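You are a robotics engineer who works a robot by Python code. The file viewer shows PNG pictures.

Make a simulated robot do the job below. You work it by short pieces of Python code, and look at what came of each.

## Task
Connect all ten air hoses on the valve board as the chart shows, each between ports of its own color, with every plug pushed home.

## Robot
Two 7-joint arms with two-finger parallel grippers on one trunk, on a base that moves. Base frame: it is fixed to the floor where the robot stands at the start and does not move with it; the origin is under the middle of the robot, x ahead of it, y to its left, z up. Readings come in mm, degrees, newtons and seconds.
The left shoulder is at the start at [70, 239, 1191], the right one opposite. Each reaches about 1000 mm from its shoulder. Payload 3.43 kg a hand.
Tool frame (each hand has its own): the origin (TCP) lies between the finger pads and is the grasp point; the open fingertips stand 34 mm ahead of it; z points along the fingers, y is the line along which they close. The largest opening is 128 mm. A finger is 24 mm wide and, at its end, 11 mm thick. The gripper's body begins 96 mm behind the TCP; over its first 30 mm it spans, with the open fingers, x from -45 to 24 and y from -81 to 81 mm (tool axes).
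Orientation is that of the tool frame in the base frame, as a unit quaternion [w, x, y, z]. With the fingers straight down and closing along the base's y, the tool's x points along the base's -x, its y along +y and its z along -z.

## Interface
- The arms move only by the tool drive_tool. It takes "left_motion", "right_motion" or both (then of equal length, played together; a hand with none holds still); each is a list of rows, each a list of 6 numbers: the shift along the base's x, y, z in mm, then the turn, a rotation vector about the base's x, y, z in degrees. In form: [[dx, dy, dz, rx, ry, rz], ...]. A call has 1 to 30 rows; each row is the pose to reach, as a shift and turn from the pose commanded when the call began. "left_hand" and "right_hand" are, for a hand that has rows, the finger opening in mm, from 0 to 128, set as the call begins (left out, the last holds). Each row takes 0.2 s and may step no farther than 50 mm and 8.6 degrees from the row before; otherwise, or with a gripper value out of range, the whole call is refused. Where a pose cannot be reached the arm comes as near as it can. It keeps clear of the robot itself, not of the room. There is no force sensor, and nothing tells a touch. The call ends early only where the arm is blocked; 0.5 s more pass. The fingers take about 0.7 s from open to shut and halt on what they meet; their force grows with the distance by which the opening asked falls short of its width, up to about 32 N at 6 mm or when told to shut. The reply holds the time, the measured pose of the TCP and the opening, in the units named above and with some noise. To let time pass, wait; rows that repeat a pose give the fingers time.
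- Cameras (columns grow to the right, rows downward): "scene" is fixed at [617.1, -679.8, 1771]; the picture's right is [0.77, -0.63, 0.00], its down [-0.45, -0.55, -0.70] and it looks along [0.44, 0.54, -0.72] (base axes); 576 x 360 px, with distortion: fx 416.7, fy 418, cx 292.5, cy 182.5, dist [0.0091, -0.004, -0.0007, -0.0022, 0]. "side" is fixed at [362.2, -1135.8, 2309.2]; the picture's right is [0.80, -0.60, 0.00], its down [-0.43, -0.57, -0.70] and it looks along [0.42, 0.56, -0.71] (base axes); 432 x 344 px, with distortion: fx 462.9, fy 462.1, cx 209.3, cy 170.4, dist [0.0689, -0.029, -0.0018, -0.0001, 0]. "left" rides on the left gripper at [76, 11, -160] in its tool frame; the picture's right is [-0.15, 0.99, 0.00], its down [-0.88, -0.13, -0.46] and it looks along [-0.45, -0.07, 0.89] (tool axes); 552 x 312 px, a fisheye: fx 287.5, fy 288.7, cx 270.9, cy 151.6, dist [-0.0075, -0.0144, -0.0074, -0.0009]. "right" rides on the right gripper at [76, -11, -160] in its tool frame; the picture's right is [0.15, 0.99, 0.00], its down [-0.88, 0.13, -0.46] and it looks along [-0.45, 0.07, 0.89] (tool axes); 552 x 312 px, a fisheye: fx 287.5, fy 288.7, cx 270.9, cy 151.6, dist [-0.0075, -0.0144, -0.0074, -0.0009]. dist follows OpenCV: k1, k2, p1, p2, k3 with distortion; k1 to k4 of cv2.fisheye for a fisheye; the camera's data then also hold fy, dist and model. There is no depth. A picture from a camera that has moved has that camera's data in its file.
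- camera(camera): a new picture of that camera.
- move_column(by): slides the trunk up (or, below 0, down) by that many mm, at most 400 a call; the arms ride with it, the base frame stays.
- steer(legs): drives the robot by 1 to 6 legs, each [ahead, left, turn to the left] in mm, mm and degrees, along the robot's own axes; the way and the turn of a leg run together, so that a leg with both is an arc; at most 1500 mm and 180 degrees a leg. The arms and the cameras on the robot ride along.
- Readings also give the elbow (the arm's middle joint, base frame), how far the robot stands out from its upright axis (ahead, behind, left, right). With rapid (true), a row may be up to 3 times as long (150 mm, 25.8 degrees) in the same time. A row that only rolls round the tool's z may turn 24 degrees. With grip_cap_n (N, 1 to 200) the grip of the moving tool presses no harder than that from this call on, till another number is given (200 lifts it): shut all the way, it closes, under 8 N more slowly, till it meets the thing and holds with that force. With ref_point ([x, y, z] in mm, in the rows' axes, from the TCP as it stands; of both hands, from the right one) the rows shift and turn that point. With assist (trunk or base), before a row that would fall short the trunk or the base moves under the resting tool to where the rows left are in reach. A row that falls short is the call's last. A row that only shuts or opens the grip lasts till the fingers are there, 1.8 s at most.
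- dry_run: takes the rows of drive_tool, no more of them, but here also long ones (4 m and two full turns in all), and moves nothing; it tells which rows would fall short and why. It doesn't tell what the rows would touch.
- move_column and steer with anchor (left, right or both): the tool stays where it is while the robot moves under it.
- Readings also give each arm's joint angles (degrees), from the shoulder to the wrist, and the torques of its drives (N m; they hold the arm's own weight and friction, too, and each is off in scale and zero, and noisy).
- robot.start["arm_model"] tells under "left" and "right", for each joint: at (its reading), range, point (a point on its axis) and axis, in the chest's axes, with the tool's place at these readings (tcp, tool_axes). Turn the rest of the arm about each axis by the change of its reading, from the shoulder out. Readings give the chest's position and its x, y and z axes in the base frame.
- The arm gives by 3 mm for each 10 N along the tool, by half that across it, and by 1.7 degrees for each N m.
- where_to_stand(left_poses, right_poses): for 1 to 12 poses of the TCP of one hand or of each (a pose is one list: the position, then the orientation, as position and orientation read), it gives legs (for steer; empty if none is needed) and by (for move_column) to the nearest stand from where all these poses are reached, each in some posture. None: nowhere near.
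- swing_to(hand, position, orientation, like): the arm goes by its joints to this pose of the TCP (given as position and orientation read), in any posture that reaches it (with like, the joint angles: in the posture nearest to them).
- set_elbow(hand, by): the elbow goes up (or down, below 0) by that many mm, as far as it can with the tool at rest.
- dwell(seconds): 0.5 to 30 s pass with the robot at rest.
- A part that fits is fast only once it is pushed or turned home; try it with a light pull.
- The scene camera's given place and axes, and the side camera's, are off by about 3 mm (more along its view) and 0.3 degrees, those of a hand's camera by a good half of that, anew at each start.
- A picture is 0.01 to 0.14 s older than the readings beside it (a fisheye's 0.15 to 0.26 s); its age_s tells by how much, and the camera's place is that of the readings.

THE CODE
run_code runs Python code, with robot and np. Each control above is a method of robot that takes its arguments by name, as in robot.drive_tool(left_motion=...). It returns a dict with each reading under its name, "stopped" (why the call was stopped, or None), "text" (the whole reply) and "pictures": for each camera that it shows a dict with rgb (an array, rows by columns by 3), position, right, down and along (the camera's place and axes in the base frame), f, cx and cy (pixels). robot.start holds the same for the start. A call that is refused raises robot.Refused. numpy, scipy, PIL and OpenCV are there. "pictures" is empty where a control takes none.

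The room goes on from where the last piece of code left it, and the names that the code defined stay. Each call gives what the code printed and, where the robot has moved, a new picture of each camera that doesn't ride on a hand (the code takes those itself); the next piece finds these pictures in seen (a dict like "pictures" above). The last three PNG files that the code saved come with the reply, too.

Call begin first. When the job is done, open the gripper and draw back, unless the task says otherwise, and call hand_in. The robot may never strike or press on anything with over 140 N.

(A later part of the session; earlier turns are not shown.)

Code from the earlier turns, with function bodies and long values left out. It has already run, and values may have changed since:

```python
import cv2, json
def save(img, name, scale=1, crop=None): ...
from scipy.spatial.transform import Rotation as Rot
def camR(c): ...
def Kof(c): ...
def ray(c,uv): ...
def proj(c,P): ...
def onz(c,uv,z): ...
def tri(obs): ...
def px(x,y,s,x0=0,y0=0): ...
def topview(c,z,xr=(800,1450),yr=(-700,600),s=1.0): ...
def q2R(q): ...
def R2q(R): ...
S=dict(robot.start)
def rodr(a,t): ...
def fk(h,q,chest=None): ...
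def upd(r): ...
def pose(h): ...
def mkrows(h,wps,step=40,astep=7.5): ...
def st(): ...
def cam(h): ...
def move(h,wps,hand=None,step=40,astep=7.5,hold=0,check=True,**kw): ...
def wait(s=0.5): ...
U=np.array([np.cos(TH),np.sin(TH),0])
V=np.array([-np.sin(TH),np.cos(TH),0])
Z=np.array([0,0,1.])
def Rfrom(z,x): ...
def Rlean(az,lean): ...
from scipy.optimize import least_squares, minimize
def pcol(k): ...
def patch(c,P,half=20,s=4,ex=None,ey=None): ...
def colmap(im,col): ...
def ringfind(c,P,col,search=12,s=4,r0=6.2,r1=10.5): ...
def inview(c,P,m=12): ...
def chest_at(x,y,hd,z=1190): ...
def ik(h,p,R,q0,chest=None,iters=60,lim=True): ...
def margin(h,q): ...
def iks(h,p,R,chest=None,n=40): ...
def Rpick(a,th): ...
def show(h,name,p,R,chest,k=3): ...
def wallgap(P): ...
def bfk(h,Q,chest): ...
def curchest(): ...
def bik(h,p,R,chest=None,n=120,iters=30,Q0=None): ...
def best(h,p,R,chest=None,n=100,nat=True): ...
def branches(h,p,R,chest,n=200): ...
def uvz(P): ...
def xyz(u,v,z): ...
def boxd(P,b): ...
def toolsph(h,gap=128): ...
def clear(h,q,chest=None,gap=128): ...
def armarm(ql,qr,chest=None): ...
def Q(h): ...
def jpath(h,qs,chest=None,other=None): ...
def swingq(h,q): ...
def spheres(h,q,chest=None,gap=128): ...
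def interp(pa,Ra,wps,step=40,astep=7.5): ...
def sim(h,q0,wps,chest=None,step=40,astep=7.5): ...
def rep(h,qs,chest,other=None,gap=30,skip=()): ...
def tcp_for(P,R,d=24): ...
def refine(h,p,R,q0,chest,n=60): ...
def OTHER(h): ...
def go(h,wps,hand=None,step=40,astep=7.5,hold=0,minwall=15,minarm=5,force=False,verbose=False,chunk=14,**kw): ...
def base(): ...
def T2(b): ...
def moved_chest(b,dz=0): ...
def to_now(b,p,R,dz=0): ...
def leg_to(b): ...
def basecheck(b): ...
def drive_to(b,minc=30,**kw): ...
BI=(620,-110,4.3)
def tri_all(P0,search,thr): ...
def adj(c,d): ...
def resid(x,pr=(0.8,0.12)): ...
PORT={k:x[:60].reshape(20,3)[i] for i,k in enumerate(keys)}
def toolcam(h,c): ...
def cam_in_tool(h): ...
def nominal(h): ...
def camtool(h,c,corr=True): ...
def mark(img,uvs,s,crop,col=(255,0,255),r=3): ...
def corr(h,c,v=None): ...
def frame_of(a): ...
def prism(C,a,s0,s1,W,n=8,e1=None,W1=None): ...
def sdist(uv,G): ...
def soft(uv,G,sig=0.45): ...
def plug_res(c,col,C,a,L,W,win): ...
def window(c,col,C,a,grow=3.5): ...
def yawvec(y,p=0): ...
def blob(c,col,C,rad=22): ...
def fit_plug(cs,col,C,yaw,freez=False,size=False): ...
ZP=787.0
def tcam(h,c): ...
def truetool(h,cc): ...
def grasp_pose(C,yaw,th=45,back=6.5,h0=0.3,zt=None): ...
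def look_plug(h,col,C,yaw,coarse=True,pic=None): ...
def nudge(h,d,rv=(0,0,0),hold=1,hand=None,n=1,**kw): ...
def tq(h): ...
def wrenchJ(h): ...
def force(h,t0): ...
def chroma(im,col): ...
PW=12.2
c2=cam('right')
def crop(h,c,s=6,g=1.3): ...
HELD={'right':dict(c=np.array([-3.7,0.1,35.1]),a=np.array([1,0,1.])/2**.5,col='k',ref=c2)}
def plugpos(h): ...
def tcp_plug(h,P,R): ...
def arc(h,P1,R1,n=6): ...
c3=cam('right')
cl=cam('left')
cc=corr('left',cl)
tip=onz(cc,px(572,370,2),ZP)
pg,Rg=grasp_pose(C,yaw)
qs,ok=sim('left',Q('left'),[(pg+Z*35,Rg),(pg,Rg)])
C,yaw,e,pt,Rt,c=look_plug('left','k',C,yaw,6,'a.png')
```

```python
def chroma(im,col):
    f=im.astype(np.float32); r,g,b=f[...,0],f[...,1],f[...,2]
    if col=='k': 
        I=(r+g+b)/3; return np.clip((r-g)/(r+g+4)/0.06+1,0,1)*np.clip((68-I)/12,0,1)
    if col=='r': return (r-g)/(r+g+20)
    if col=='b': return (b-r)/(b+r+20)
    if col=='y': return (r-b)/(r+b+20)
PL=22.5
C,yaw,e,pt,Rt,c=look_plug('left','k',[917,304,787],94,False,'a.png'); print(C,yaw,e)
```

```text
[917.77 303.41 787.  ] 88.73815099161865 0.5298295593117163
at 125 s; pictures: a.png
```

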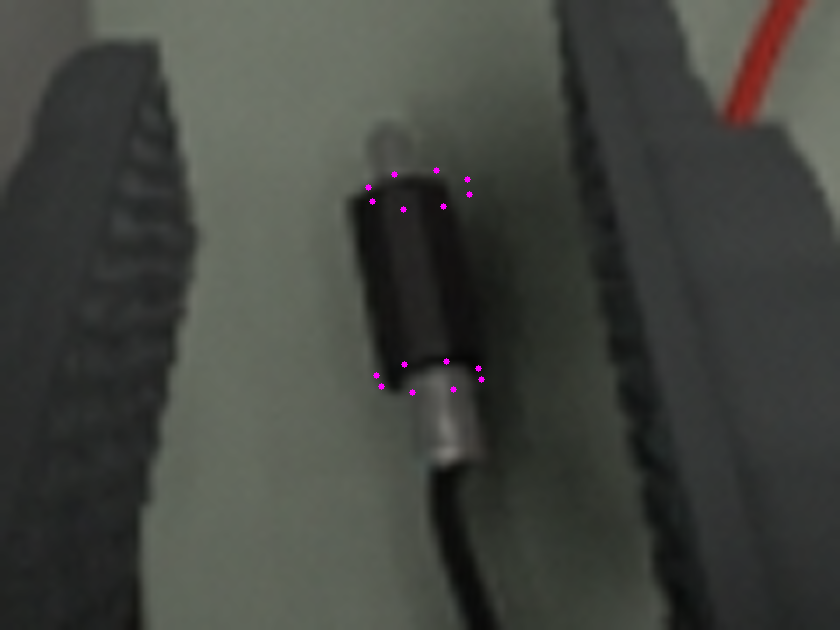

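```python
SIG=np.array([0.5,0.5,0.4,0.4,0.06,0.06,0.06])
def force(h,t0):
    J=wrenchJ(h); A=np.r_[J/SIG[:,None],np.eye(3)/40]; return np.linalg.lstsq(A,np.r_[-(tq(h)-t0)/SIG,0,0,0],rcond=None)[0]
def touch_down(h,maxd=9,thr=3.0,stepz=1.0,verbose=True):
    t0=tq(h); z0=pose(h)[0][2]; log=[]
    for i in range(int(maxd/stepz)):
        nudge(h,[0,0,-stepz]); f=force(h,t0); log.append((round(pose(h)[0][2],1),round(f[2],1)))
        if f[2]>thr: break
    if verbose: print('touch',[(float(a),float(b)) for a,b in log])
    return f[2],t0
def approach(h,C,yaw,pt,Rt,above,hand=None,**kw):
    pg,Rg=grasp_pose(C,yaw,**kw); p,R=pose(h); R1=Rg@Rt.T@R
    go(h,[(pg+Z*above+R1@(R.T@(p-pt)),R1)],hand=hand,step=15,astep=4)
C=np.array([916.9,303.4,787]); yaw=95
approach('left',C,yaw,pt,Rt,6,hand=28); wait()
nudge('left',[0,0,-1]); fz,t0=touch_down('left',10)
nudge('left',[0,0,min(2,fz*0.3)]); wait()
c0=cam('left'); pt,Rt=truetool('left',corr('left',c0)); print(pose('left')[0],pt,force('left',t0),Rt.T@(C-pt),grasp_pose(C,yaw)[0]-pt)
save(crop('left',c0,7,1.8),'a.png')
```

```text
touch [(813.5, -1.2), (813.2, 0.1), (813.2, 1.6), (813.1, 6.8)]
[918.2 280.4 813.1] [916.84 280.07 816.03] [-0.2  -0.23  3.02] [-4.19  2.2  36.95] [ 1.98  1.36 -2.3 ]
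at 130 s; pictures: scene, side, a.png
```

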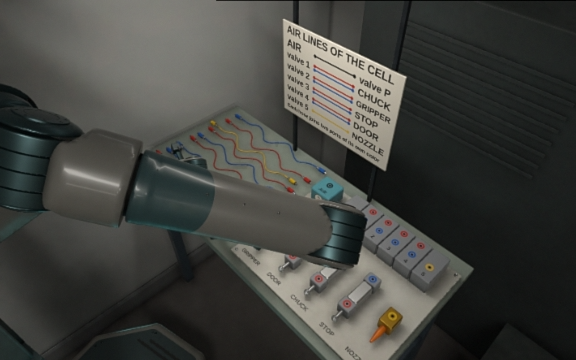

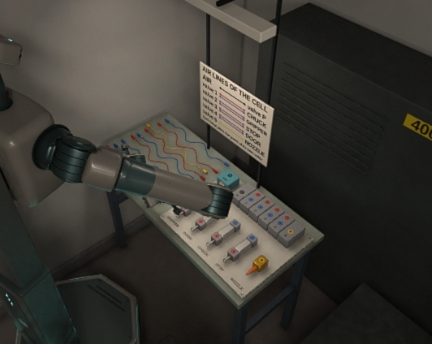

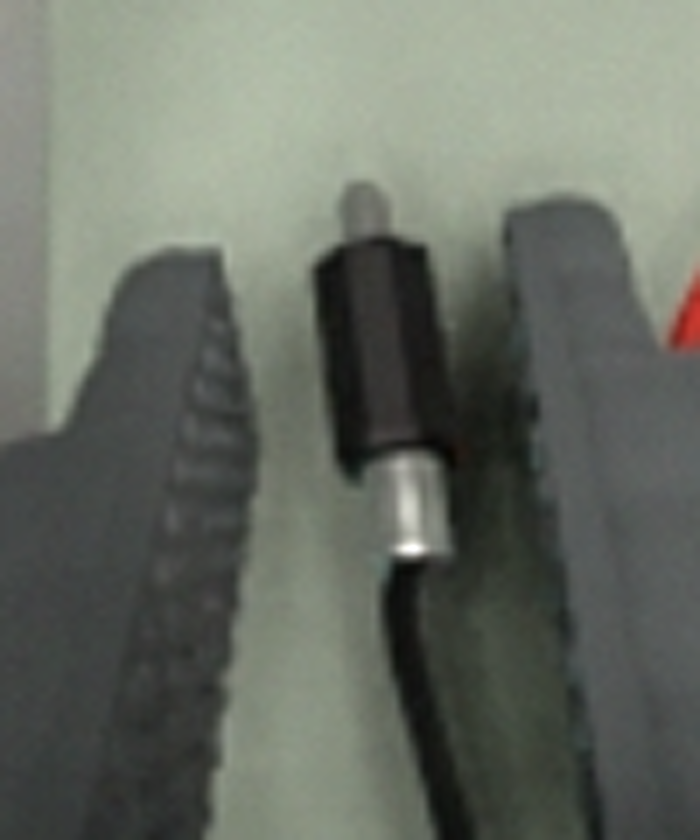

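```python
nudge('left',[0,-0.8,0.6]); 
nudge('left',[0,0,0],hand=0,hold=4); wait(); print(S['left_finger_gap'],pose('left')[0],force('left',t0))
c1=cam('left')
nudge('left',[0,-5,30],n=2); wait(); c2=cam('left')
HELD['left']=dict(c=np.array([-3.7,0.0,35.1]),a=np.array([1,0,1.])/2**.5,col='k',ref=c2)
save(np.hstack([crop('left',c_,5,1.8) for c_ in(c0,c1,c2)]),'a.png')
qs,ok=sim('left',Q('left'),arc('left',[915,240,860],Rlean(100,10),8)+[(tcp_plug('left',[940,200,880],Rlean(140,45)),Rlean(140,45))]); print(ok,np.round(qs[::5]),np.round(qs[-1]),rep('left',qs,None,Q('right')))
```

```text
11.7 [917.8 279.1 812.7] [ 0.53 -0.32 -0.35]
True [[  17.   -6.  -41.   79.  -33. -113.  -71.]
 [  15.   -6.  -32.   91.  -22. -113.  -75.]
 [  13.   -7.  -21.   99.  -10. -114.  -78.]
 [  11.   -9.  -10.  103.    4. -114.  -81.]
 [   6.  -13.   -1.  108.    9. -107.  -76.]
 [   1.  -18.    6.  111.   14.  -99.  -72.]
 [  -4.  -22.   11.  113.   21.  -88.  -68.]] [ -4. -22.  11. 113.  21. -88. -68.] {'marg': (2, 1), 'table': 59, 'arm': 87}
at 134 s; pictures: scene, side, a.png
```

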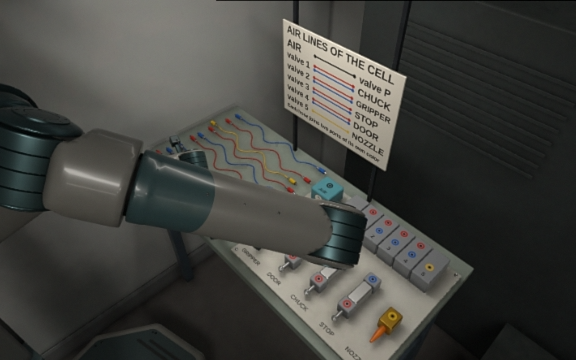

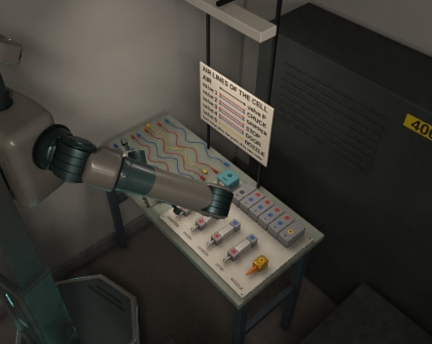

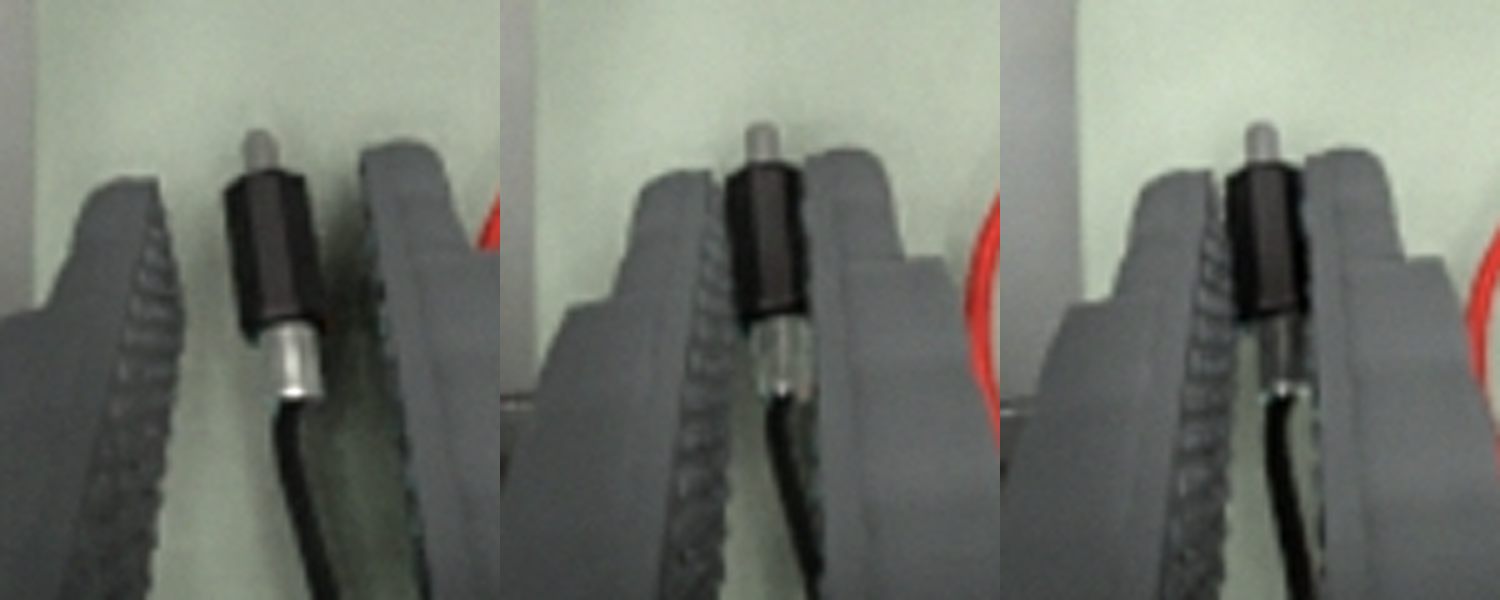

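```python
def azv(az): a=np.radians(az); return U*np.cos(a)+V*np.sin(a)
def Rmid(az=35,tilt=35): 
    t=np.radians(tilt); return Rfrom(azv(az)*np.sin(t)-Z*np.cos(t),azv(az+90))
def arcs(h,pts,n=5):
    P0_=plugpos(h); R0_=pose(h)[1]; out=[]
    for P1,R1 in pts:
        P1=np.array(P1,float); R1=R0_ if R1 is None else R1
        rv=Rot.from_matrix(R1@R0_.T).as_rotvec()
        m=max(1,int(np.ceil(np.degrees(np.linalg.norm(rv))/7.4)))
        for i in range(1,m+1):
            R=Rot.from_rotvec(rv*i/m).as_matrix()@R0_; out.append((tcp_plug(h,P0_+(P1-P0_)*i/m,R),R))
        P0_,R0_=P1,R1
    return out
for tilt in(20,35):
  for end in([960,230,900],[1000,220,920]):
    w=arcs('left',[([970,290,860],Rmid(35,tilt)),(end,Rlean(160,45))])
    qs,ok=sim('left',Q('left'),w); print(tilt,end,ok,len(w),np.round(qs[-1]),rep('left',qs,None,Q('right')))
```

```text
20 [960, 230, 900] True 16 [ -8. -17.   1. 118.  12. -75. -42.] {'marg': (6, 3), 'table': 58, 'arm': 85}
20 [1000, 220, 920] True 16 [ -3. -19.  -0. 115.   9. -77. -40.] {'marg': (6, 3), 'table': 58, 'arm': 85}
35 [960, 230, 900] True 16 [ -7.  -9.  -6. 118.  13. -72. -31.] {'marg': (6, 3), 'table': 57, 'arm': 83}
35 [1000, 220, 920] True 16 [ -2. -12.  -7. 115.  10. -75. -31.] {'marg': (6, 3), 'table': 57, 'arm': 83}
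at 134 s; pictures: none, as the robot has not moved
```

```python
go('right',arcs('right',[([940,60,880],None)]))
go('left',arcs('left',[([955,290,890],Rmid(35,35)),([985,220,940],Rlean(160,45))]),verbose=True)
go('right',arcs('right',[([1020,30,940],Rlean(-100,45))])); wait(); st()
cl=cam('left');cr=cam('right'); save(cl['rgb'],'a.png',2); save(cr['rgb'],'b.png',2)
print(basecheck(BI))
```

```text
left plan True [ -3. -14.  -6. 120.   9. -80. -32.] {'marg': (6, 3), 'table': 65, 'arm': 74}
left [958.2 228.4 962.6] z [0.68, -0.2, -0.7] x [-0.68, 0.19, -0.71] gap 11.7 q [-2.7, -7.4, -10.7, 120.5, 11.2, -77.9, -24.9] elb [490.4, 213.3, 995.6]
right [1017.7    2.8  960.7] z [0.07, 0.71, -0.71] x [-0.07, -0.7, -0.71] gap 12.1 q [72.5, 56.3, -117.6, 112.4, 54.1, -11.6, 7.5] elb [949.8, -431.3, 1327.8]
base [467.4, 17.4, 18.4] chest [471.3, 18.2, 1421.3] out [568.0, 299.0, 304.0, 665.0] t 141.5
{}
at 142 s; pictures: scene, side, a.png, b.png
```

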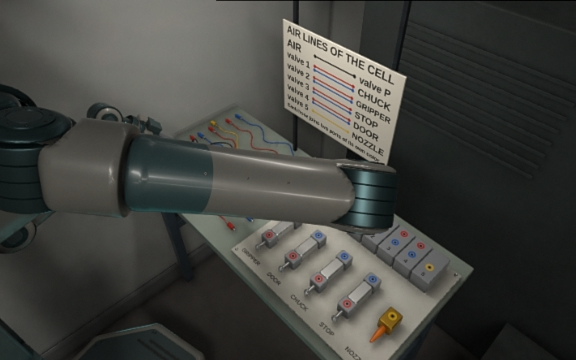

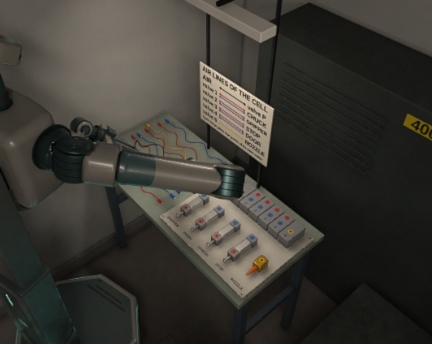

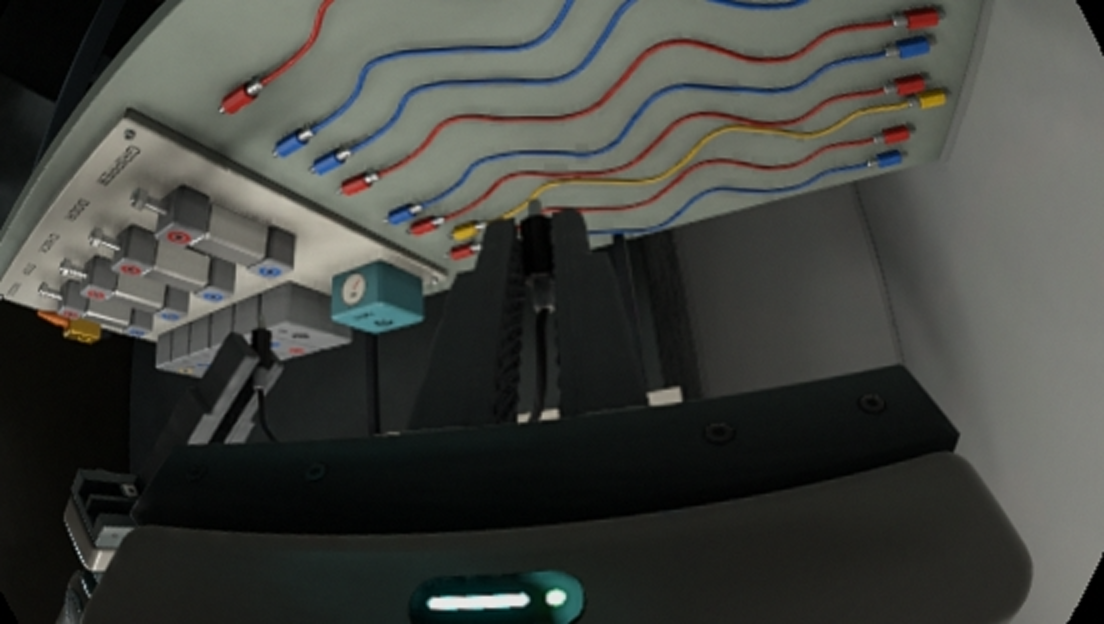

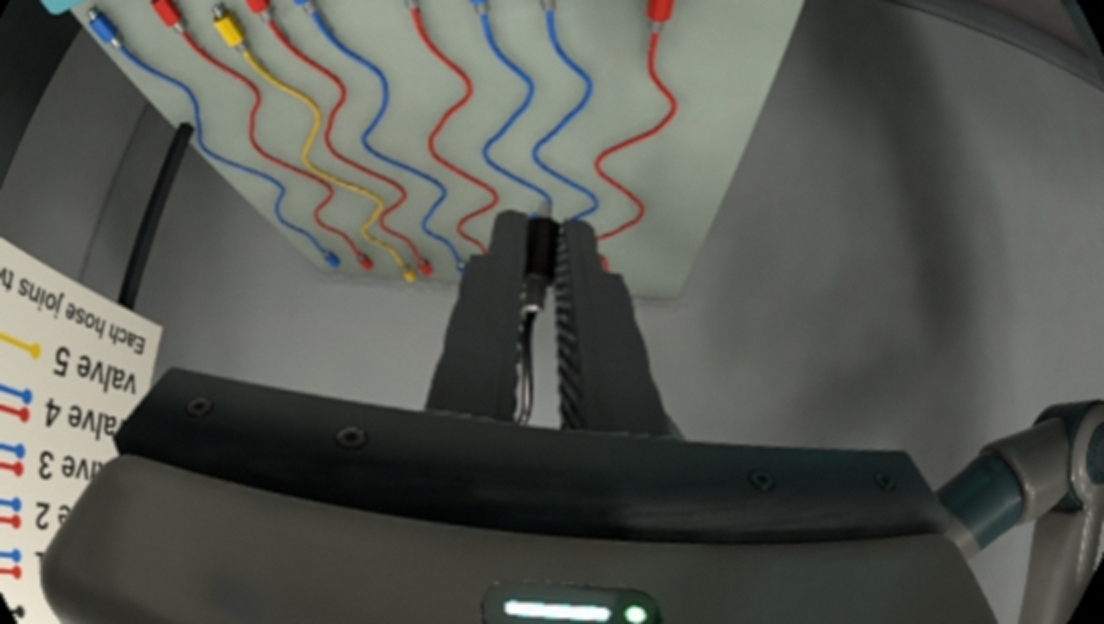

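```python
drive_to(BI); wait(); print(plugpos('left'),plugpos('right'))
go('left',arcs('left',[([1225,-40,900],Rlean(170,45))]),verbose=True)
go('right',arcs('right',[(PORT['P']+Z*45,Rlean(-110,45))]),verbose=True); wait(); st()
cl=cam('left');cr=cam('right'); save(cl['rgb'],'a.png',2); save(cr['rgb'],'b.png',2)
```

```text
[1169.87  -43.95  940.69] [1157.16 -238.6   938.71]
left plan True [ -3. -22.  -8. 108. -15. -62. -10.] {'marg': (2, 1), 'board': 85}
right plan False [  86.   29. -146.   87.   63.   14.   18.] {'marg': (3, 1), 'board': 75, 'chart': 72, 'post2': 85}
left [1196.5  -38.3  922.6] z [0.7, -0.07, -0.71] x [-0.71, 0.07, -0.7] gap 11.7 q [1.5, -6.4, -22.2, 108.0, -13.7, -67.5, 10.7] elb [715.7, 73.1, 1000.2]
right [1249.3 -201.4  907.5] z [0.2, 0.68, -0.7] x [-0.19, -0.68, -0.71] gap 12.1 q [84.8, 29.8, -144.2, 87.5, 61.5, 13.0, 18.0] elb [1093.8, -515.5, 1360.5]
base [616.3, -109.7, 4.2] chest [623.7, -111.9, 1421.2] out [665.0, 299.0, 304.0, 524.0] t 149.1
at 149 s; pictures: scene, side, a.png, b.png
```

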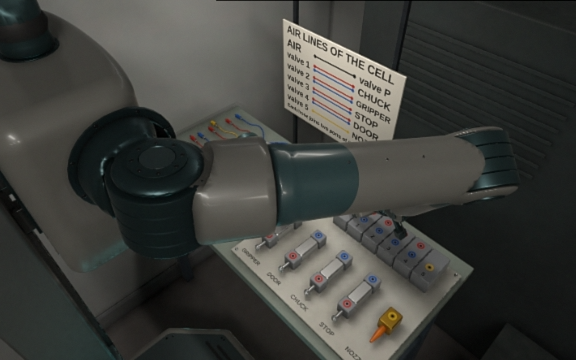

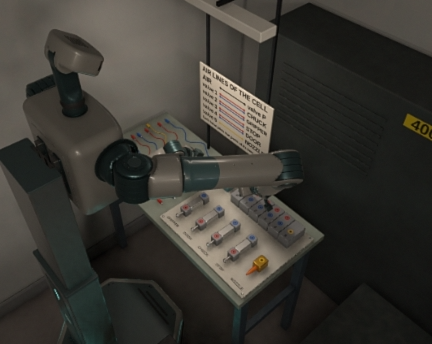

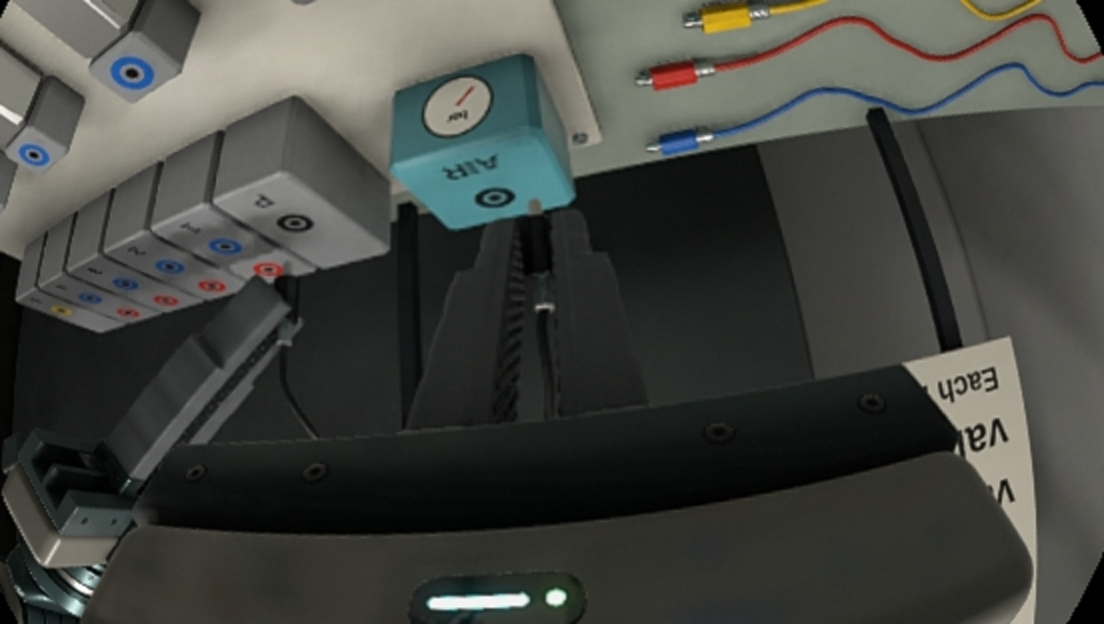

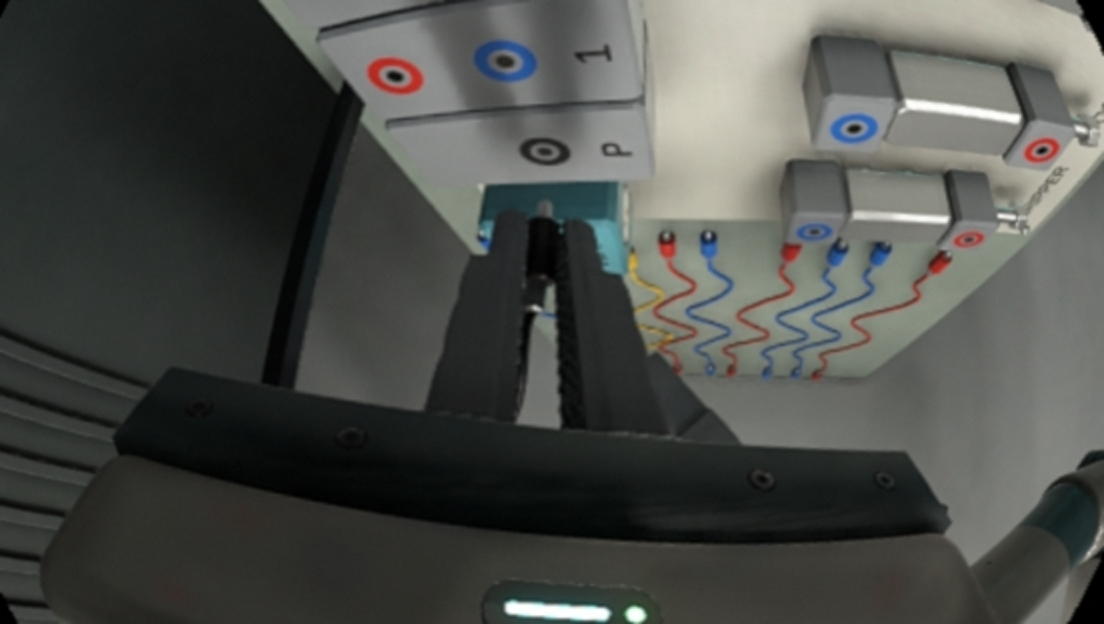

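```python
FILLED=set()
def locate(h,c,search=6,thr=0.8,verbose=False,skip=()):
    cc=corr(h,c); obs=[]
    for k,P in PORT.items():
        if k in FILLED or k in skip or not inview(cc,P,10): continue
        d=P-cc['position']
        if -d[2]/np.linalg.norm(d)<0.27 or np.linalg.norm(d)>420: continue
        Qp,uv,s_=ringfind(cc,P,pcol(k),search=search)
        if s_>thr: obs.append((k,uv,s_))
    pr=np.array([2,2,2,.15,.15,.15])
    def f(d):
        c2=adj(cc,np.r_[d[:3],np.radians(d[3:])])
        return np.r_[np.concatenate([(proj(c2,PORT[k])-uv)/0.12 for k,uv,_ in obs]) if obs else [],d/pr]
    s=least_squares(f,np.zeros(6),loss='soft_l1',f_scale=1.5); d=s.x
    c2=adj(cc,np.r_[d[:3],np.radians(d[3:])])
    if verbose: print(h,'pnp',d,{k:round(float(np.linalg.norm(proj(c2,PORT[k])-uv)),2) for k,uv,_ in obs})
    c2['n']=len(obs)
    return c2
TIPL=8.5
def plugpts(h,cc):
    pt,Rt=truetool(h,cc); H=HELD[h]; C=pt+Rt@H['c']; a=Rt@H['a']; return C,a,Rt
def draw_plug(cview,C,a,e1,s=10,half=(25,30),g=1.6,extra=()):
    uv=proj(cview,prism(C,a,-PL/2,PL/2,PW,8,e1)); m=np.round(proj(cview,C+a*8)).astype(int)
    cr_=(max(0,m[0]-half[0]),max(0,m[1]-half[1]),m[0]+half[0],m[1]+half[1])
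    im=mark(np.clip(cview['rgb']*g,0,255).astype(np.uint8),uv,s,cr_,r=2)
    for P,col in [(C+a*(PL/2+TIPL),(0,255,0)),(C-a*(PL/2+10),(0,255,0))]+[(e,(255,255,0)) for e in extra]:
        u,v=proj(cview,P); cv2.circle(im,(int((u-cr_[0]+.5)*s),int((v-cr_[1]+.5)*s)),3,col,-1)
    out=np.zeros((2*half[1]*s,2*half[0]*s,3),np.uint8); out[:im.shape[0],:im.shape[1]]=im
    return out
ccr=locate('right',cr,verbose=True); ccl=locate('left',cl,verbose=True)
C,a,Rt=plugpts('right',ccr); print('plug',C-PORT['P'],a)
go('right',[(pose('right')[0]+(PORT['P']+Z*(PL/2+TIPL+6)-C),None)],step=10); wait()
cl=cam('left');cr=cam('right'); ccr=locate('right',cr,verbose=True,skip=['P']); ccl=locate('left',cl,verbose=True,skip=['P'])
C,a,Rt=plugpts('right',ccr); print('plug',C-PORT['P'],a)
save(np.hstack([draw_plug(v,C,a,Rt[:,1],extra=[PORT['P']]) for v in(ccr,ccl)]),'a.png')
```

```text
right pnp [-0.12  0.25  1.14 -0.05 -0.07  0.04] {'P': 0.1, 'r1': 0.07, 'b1': 0.01, 'GRb': 0.1, 'DOr': 0.1, 'DOb': 0.02}
left pnp [ 0.29 -0.59 -1.34  0.12  0.01 -0.12] {'AIR': 0.05, 'P': 0.07, 'b1': 0.04, 'DOb': 0.02, 'CHb': 0.06}
plug [-2.52 -0.99 45.57] [ 0.  0. -1.]
right pnp [ 0.47 -0.35  0.3   0.02  0.05 -0.02] {'r1': 0.03, 'b1': 0.01, 'GRb': 0.15, 'DOr': 0.13, 'DOb': 0.02}
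left pnp [ 0.33 -0.63 -1.25  0.11 -0.01 -0.13] {'AIR': 0.03, 'b1': 0.04, 'DOb': 0.03, 'CHb': 0.05}
plug [ 0.47  0.   25.8 ] [ 0.01  0.   -1.  ]
at 151 s; pictures: scene, side, a.png
```

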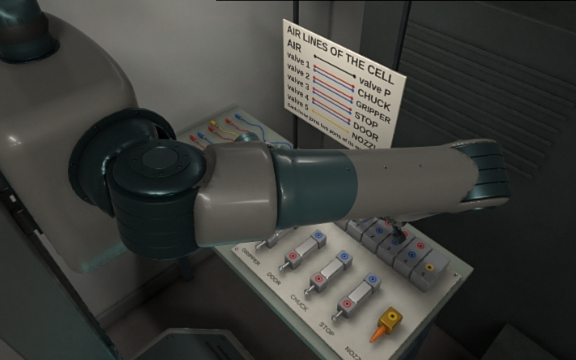

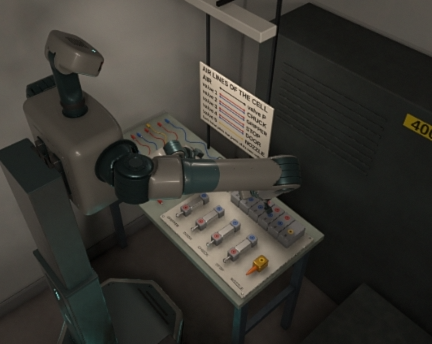

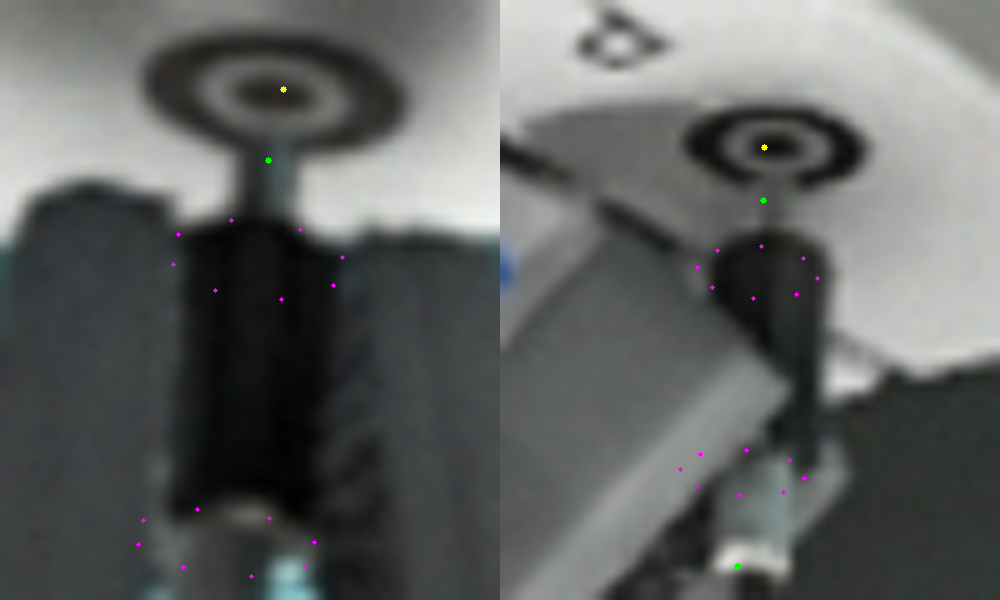

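```python
_ringfind_old=ringfind
def ringfind(c,P,col,search=12,s=4,r0=6.2,r1=10.5):
    Qp,uv,s_=_ringfind_old(c,P,col,search,s,r0,r1); Qp=Qp+U+V
    return Qp,proj(c,Qp),s_
PORT={k:P+U+V for k,P in PORT.items()}
HELD['right']['c']=np.array([-3.9,0.1,36.6]); TIPL=10
ccr=locate('right',cr,verbose=True,skip=['P']); ccl=locate('left',cl,verbose=True,skip=['P'])
C,a,Rt=plugpts('right',ccr); print('plug',C-PORT['P'],a)
save(np.hstack([draw_plug(v,C,a,Rt[:,1],extra=[PORT['P']],s=12,g=2.0) for v in(ccr,ccl)]),'a.png')
```

```text
right pnp [ 0.47 -0.35  0.3   0.02  0.05 -0.02] {'r1': 0.03, 'b1': 0.01, 'GRb': 0.15, 'DOr': 0.12, 'DOb': 0.02}
left pnp [ 0.33 -0.62 -1.26  0.11 -0.01 -0.12] {'AIR': 0.03, 'b1': 0.04, 'DOb': 0.03, 'CHb': 0.05}
plug [-0.11  0.1  24.89] [ 0.01  0.   -1.  ]
at 151 s; pictures: a.png
```

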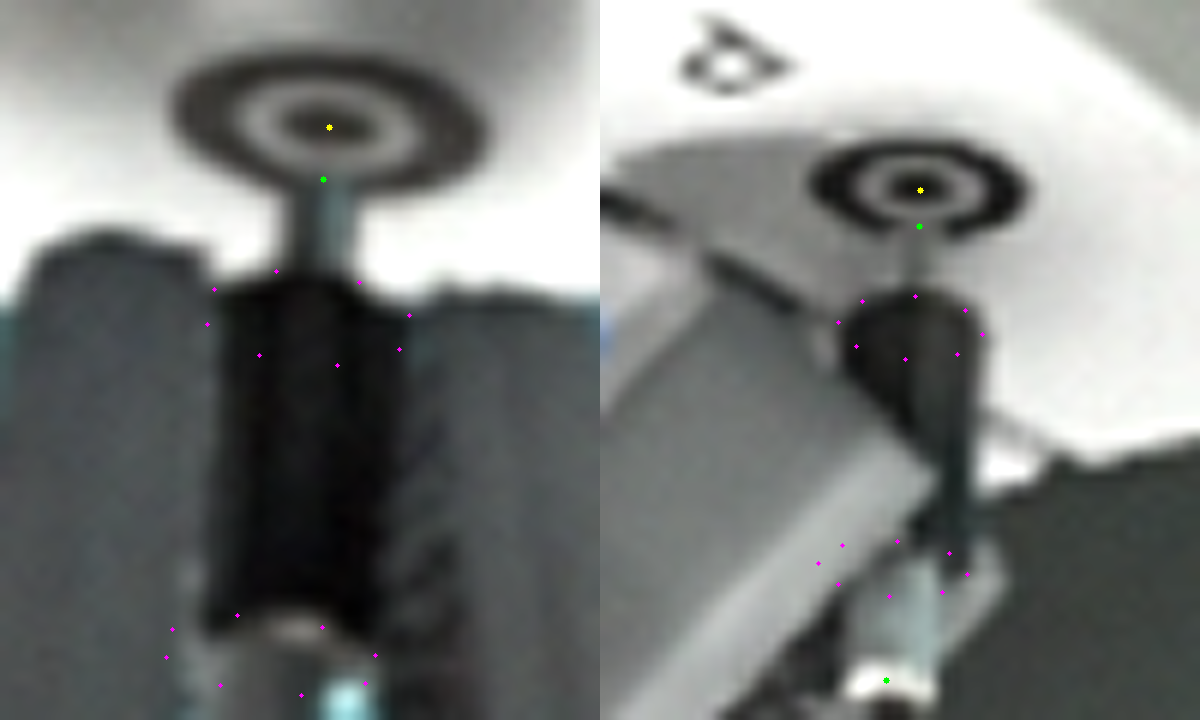

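```python
t0=tq('right'); z0=pose('right')[0].copy(); tot=0
for i in range(20):
    d=1.5 if tot<9 else 1.0
    nudge('right',[0,0,-d]); tot+=d; f=force('right',t0); print(tot,pose('right')[0]-z0,f)
    if f[2]>14 or np.hypot(*f[:2])>10 or tot>=17: break
wait()
cl=cam('left');cr=cam('right'); ccr=locate('right',cr,verbose=True,skip=['P']); ccl=locate('left',cl,verbose=True,skip=['P'])
C,a,Rt=plugpts('right',ccr); print('plug',C-PORT['P'],a,force('right',t0))
save(np.hstack([draw_plug(v,C,a,Rt[:,1],extra=[PORT['P']],s=12,g=1.7) for v in(ccr,ccl)]),'a.png')
```

```text
1.5 [ 1.3 -0.2  0.4] [ 0.31  0.93 -0.2 ]
3.0 [ 1.4 -0.3 -1.9] [ 0.46  0.69 -0.06]
4.5 [ 0.5  0.8 -2.2] [ 0.26 -1.23  0.77]
6.0 [ 0.1 -1.1 -3.8] [ 1.18 -0.25  0.72]
7.5 [ 1.5 -0.3 -5. ] [ 1.06 -1.02  3.08]
9.0 [-0.6 -0.3 -5.4] [ 0.36 -1.27  4.13]
10.0 [ 1.4 -0.6 -6.9] [ 0.53 -1.01  4.53]
11.0 [ 1.4 -0.7 -7.2] [-0.28 -2.22  6.5 ]
12.0 [ 0.8  1.5 -6.5] [ 0.01 -2.27  7.34]
13.0 [ 0.9  1.5 -6.9] [-1.24 -3.38  8.05]
14.0 [ 0.9 -0.8 -7.4] [-1.82 -4.59  9.94]
15.0 [ 0.9 -0.8 -7.6] [-0.91 -3.02 10.05]
16.0 [ 0.6 -1.  -8.7] [-2.24 -4.94 12.19]
17.0 [  1.   -1.  -10.4] [-1.9  -3.8   8.69]
right pnp [-1.21  0.56  0.88  0.08 -0.06  0.  ] {'r1': 0.03, 'b1': 0.04, 'r2': 0.05, 'DOr': 0.06, 'DOb': 0.04}
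left pnp [ 0.46 -0.66 -1.15  0.13 -0.03 -0.13] {'AIR': 0.04, 'DOb': 0.04, 'CHb': 0.05}
plug [-0.2  -0.34 12.91] [ 0.01  0.01 -1.  ] [-2.05 -4.48  9.2 ]
at 159 s; pictures: scene, side, a.png
```

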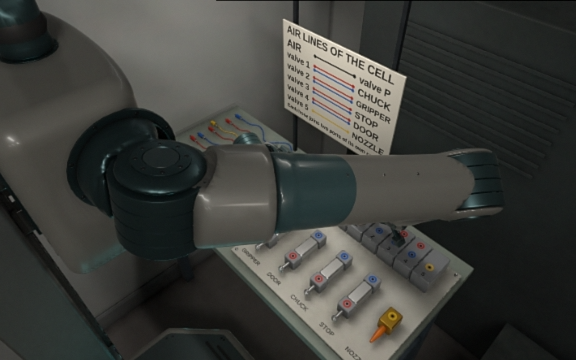

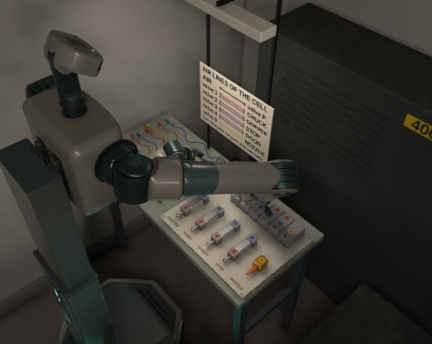

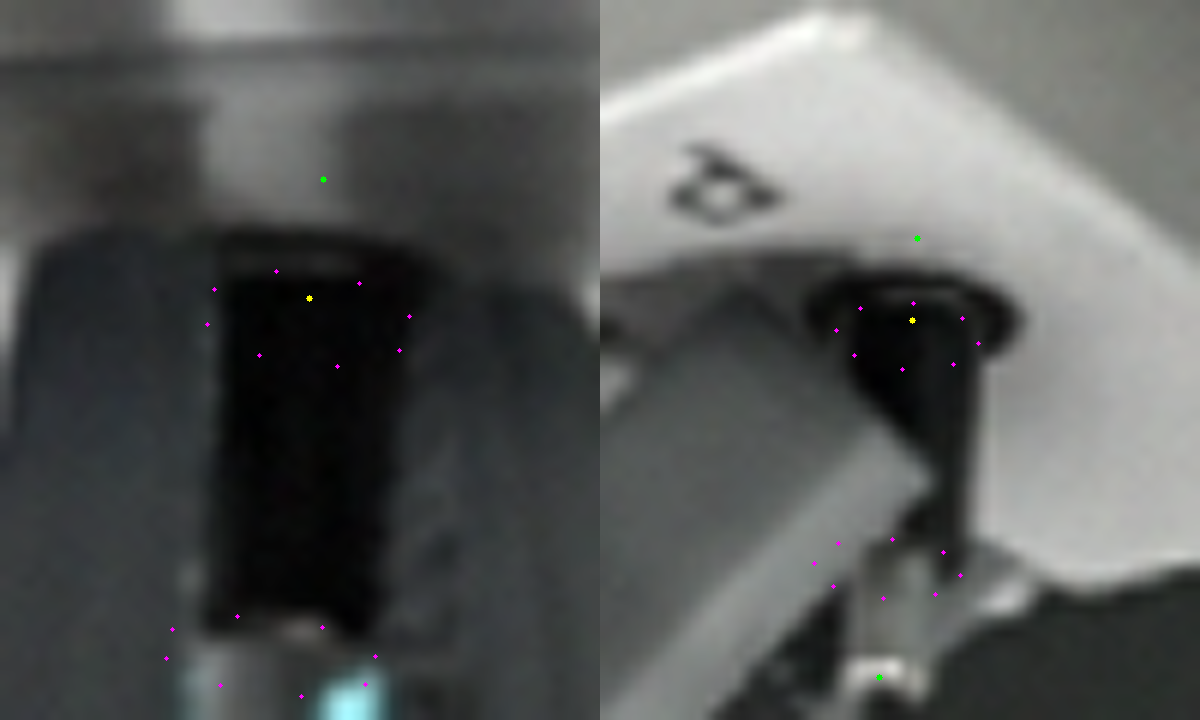

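```python
for i in range(10):
    f=force('right',t0); lat=np.clip(f[:2]*0.12,-0.6,0.6)
    nudge('right',[lat[0],lat[1],-1.0]); tot+=1; wait(); f=force('right',t0)
    cr=cam('right'); ccr=locate('right',cr,skip=['P']); C,a,Rt=plugpts('right',ccr)
    print(tot,C-PORT['P'],f)
    if f[2]>20: break
cl=cam('left'); ccl=locate('left',cl,verbose=True,skip=['P'])
save(np.hstack([draw_plug(v,C,a,Rt[:,1],extra=[PORT['P']],s=12,g=1.7) for v in(ccr,ccl)]),'a.png')
```

```text
18.0 [-0.22 -0.33 11.99] [-0.99 -3.6   9.62]
19.0 [-0.2  -0.37 11.96] [-2.02 -1.92 10.99]
20.0 [-0.24 -0.43 11.95] [-1.31 -0.48 12.46]
21.0 [-0.21 -0.33 11.97] [-0.51 -1.62 14.79]
22.0 [-0.21 -0.33 11.95] [-1.36 -2.67 17.3 ]
23.0 [-0.27 -0.42 11.94] [-0.08 -1.01 18.62]
24.0 [-0.27 -0.4  11.93] [-0.59 -1.7  20.07]
left pnp [ 0.51  0.08 -0.56  0.05  0.03 -0.13] {'AIR': 0.02, 'DOb': 0.0, 'CHb': 0.02}
at 166 s; pictures: scene, side, a.png
```

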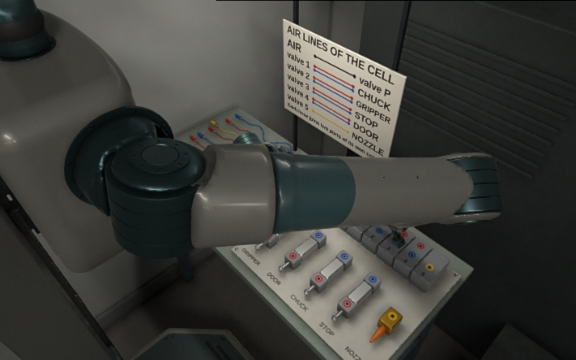

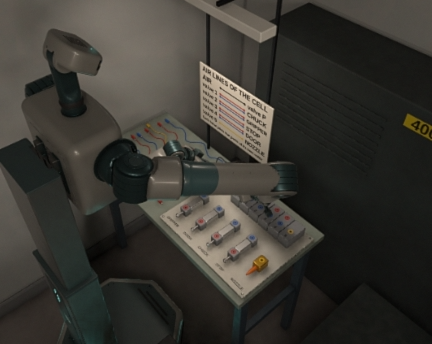

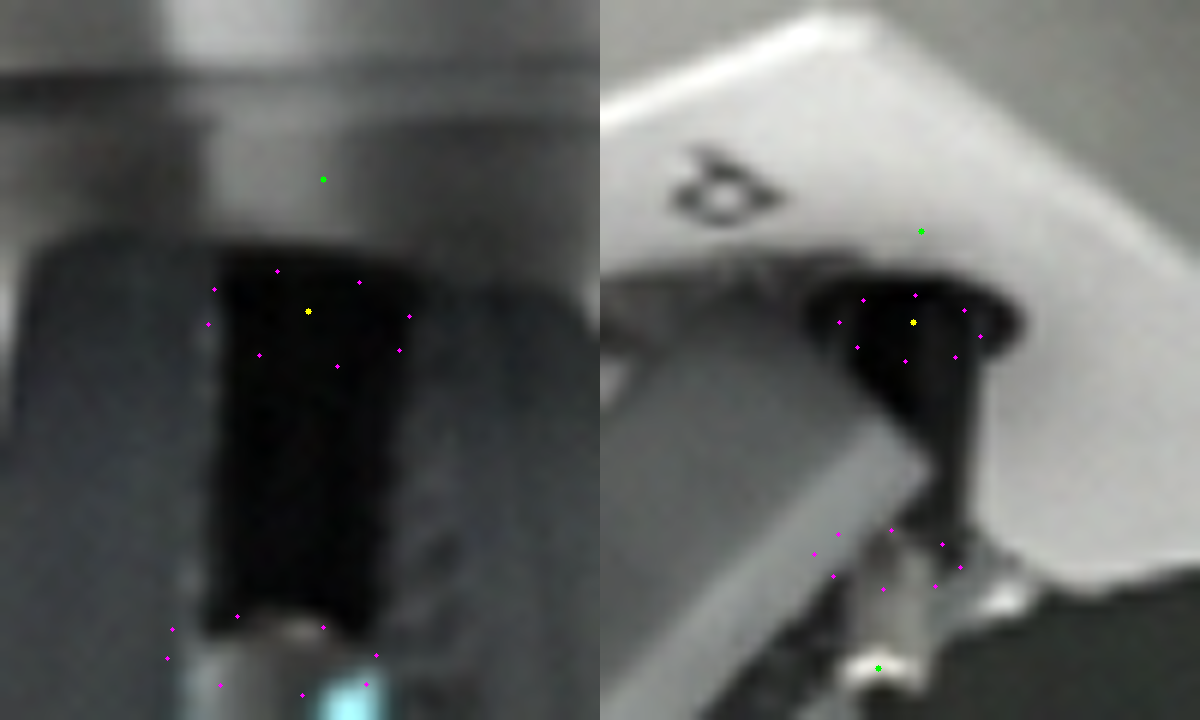

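```python
def where(h,k):
    c=cam(h); cc=locate(h,c,skip=[k]); C,a,Rt=plugpts(h,cc); return C-PORT[k],cc
for d in(4,3,2,1.5,1.5,1.5,1.5,1.5):
    f=force('right',t0); lat=np.clip(f[:2]*0.12,-0.6,0.6)
    nudge('right',[lat[0],lat[1],d]); tot-=d; wait(); f=force('right',t0); w,_=where('right','P'); print(tot,w,f)
    if f[2]<-2.5 or w[2]>12.6: break
```

```text
20.0 [-0.22 -0.39 12.  ] [-0.46  0.16 12.08]
17.0 [-0.16 -0.27 11.92] [0.66 1.51 5.99]
15.0 [-0.24 -0.26 11.99] [3.19 2.46 0.91]
13.5 [-0.21 -0.15 11.96] [ 3.73  2.24 -0.67]
12.0 [-0.17 -0.14 12.01] [ 1.85  1.81 -3.9 ]
at 171 s; pictures: scene, side
```

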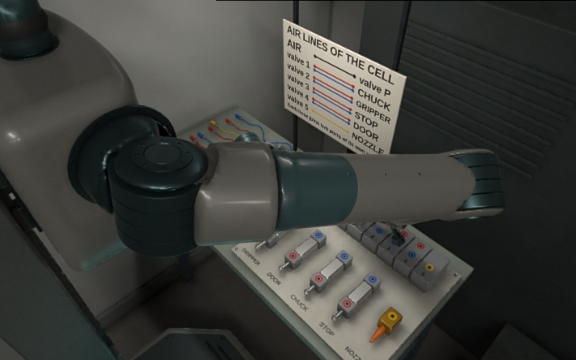

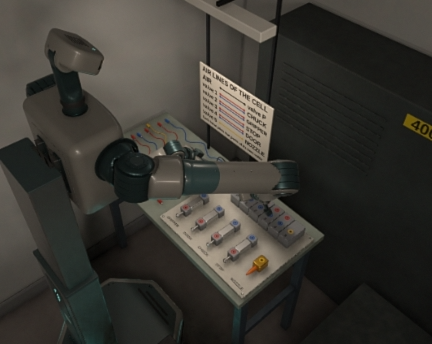

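```python
nudge('right',[0.3,0.3,-2]); wait(); print(force('right',t0))
nudge('right',[0,0,0],hand=22,hold=2); wait()
nudge('right',[0,0,4]); wait(); w0,cc0=where('right','P'); t0=tq('right'); clA=cam('left')
nudge('right',[0,0,0],hand=0,hold=3); wait(); w1,cc1=where('right','P'); print(w0,w1,S['right_finger_gap'],force('right',t0))
for d in(3,3,2,2,2):
    f=force('right',t0); lat=np.clip(f[:2]*0.12,-0.6,0.6)
    nudge('right',[lat[0],lat[1],-d]); wait(); f=force('right',t0); w,cc2=where('right','P'); print(w,f); tot+=d
    if f[2]>20: break
clB=cam('left')
ccA=locate('left',clA,skip=['P']);ccB=locate('left',clB,skip=['P'])
save(np.hstack([draw_plug(v,PORT['P']+Z*12,-Z,Rt[:,1],extra=[PORT['P']],s=9,g=1.7) for v in(cc0,ccA,ccB)]),'a.png')
```

```text
[ 1.06  2.99 -0.36]
[-0.53 -0.2  15.22] [-0.49 -0.14 15.25] 11.9 [-1.36  0.65  0.51]
[-0.46 -0.29 15.29] [-1.97  0.2   6.87]
[-0.35 -0.33 15.17] [-1.85 -1.23 10.71]
[-0.26 -0.39 15.11] [-1.74 -1.11 14.71]
[-0.17 -0.36 15.05] [-1.87 -1.17 18.67]
[-0.04 -0.23 14.98] [-3.47 -2.16 22.68]
at 182 s; pictures: scene, side, a.png
```

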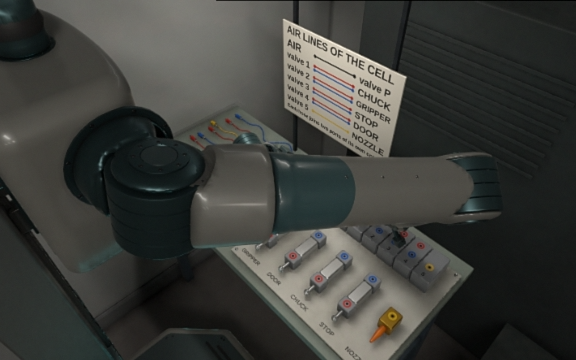

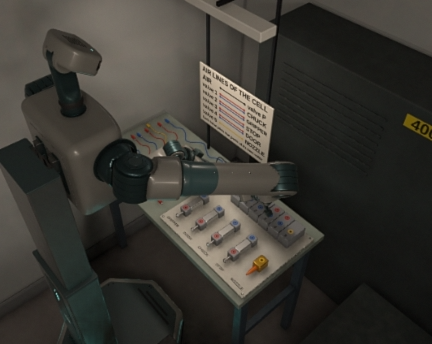

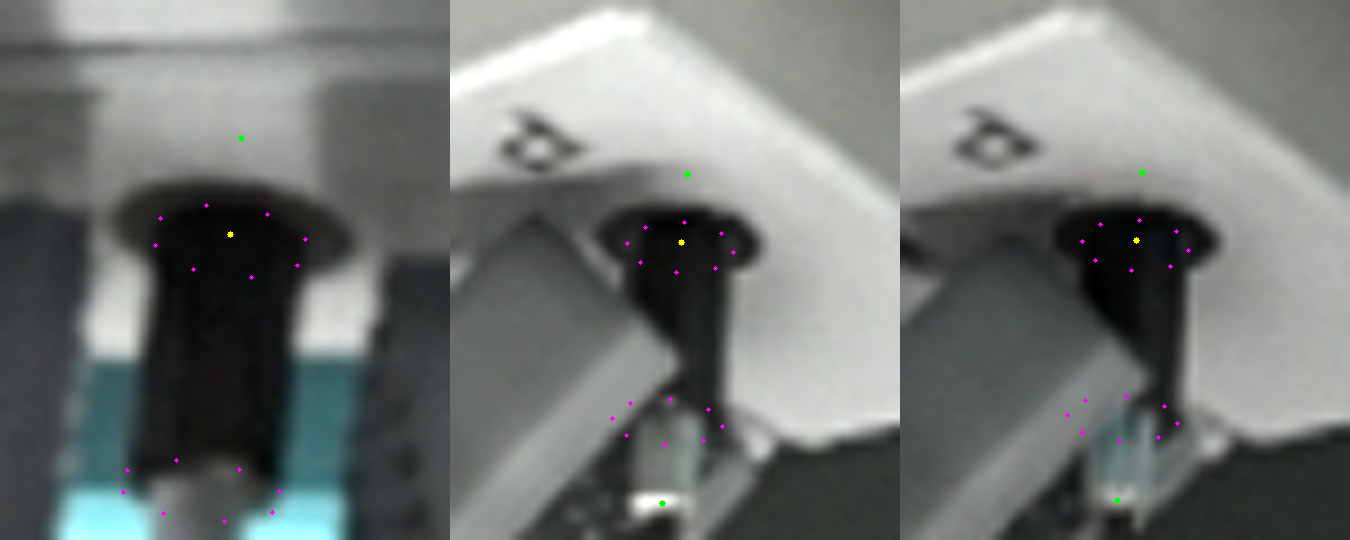

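```python
nudge('right',[0,0,11],n=2); wait(); print(force('right',t0))
nudge('right',[0,0,0],hand=26,hold=2)
p,R=pose('right'); go('right',[(p-R[:,2]*50,None)],step=20)
FILLED.add('P'); del HELD['right']
go('right',[([1210,-215,935],Rlean(-112,42))],hand=128,verbose=True)
HELD['left']['c']=np.array([-3.6,0.0,37.4]); PL=23.5
go('left',arcs('left',[(PORT['AIR']+Z*42,Rlean(165,45))]),verbose=True); wait()
cl=cam('left');cr=cam('right'); ccr=locate('right',cr,verbose=True); ccl=locate('left',cl,verbose=True)
C,a,Rt=plugpts('left',ccl); print('plug',C-PORT['AIR'],a); st()
save(np.vstack([cl['rgb'],cr['rgb']]),'b.png',2)
save(np.hstack([draw_plug(v,C,a,Rt[:,1],extra=[PORT['AIR']],s=10,g=1.7,half=(28,36)) for v in(ccl,ccr)]),'a.png')
```

```text
[1.41 1.31 3.26]
right plan True [  84.   39. -135.   99.   47.   -2.   27.] {'marg': (3, 8), 'board': 87, 'chart': 60, 'post2': 88}
left plan True [  9.  -7. -23.  97.  -9. -63.   9.] {'marg': (2, 16), 'board': 71, 'chart': 79, 'arm': 82}
right pnp [-1.06 -1.25 -0.29 -0.01 -0.01 -0.05] {'r1': 0.06, 'b1': 0.02, 'GRr': 0.04, 'GRb': 0.14, 'DOr': 0.09, 'DOb': 0.02}
left pnp [ 1.15 -0.35 -0.71  0.02 -0.02 -0.11] {'AIR': 0.04, 'b1': 0.05, 'DOb': 0.03}
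plug [-3.9   0.15 42.49] [-0. -0. -1.]
left [1249.3  -63.7  907.6] z [0.69, -0.13, -0.71] x [-0.7, 0.13, -0.71] gap 11.7 q [8.6, -6.7, -22.8, 96.6, -9.3, -62.3, 8.7] elb [768.8, 76.8, 1012.8]
right [1207.5 -216.   936.3] z [0.2, 0.64, -0.74] x [-0.22, -0.71, -0.67] gap 127.7 q [83.8, 39.1, -134.4, 99.5, 46.0, -2.3, 27.3] elb [1060.8, -573.9, 1361.3]
base [616.3, -109.7, 4.2] chest [623.6, -113.2, 1422.2] out [668.0, 299.0, 304.0, 582.0] t 187.7
at 188 s; pictures: scene, side, b.png, a.png
```

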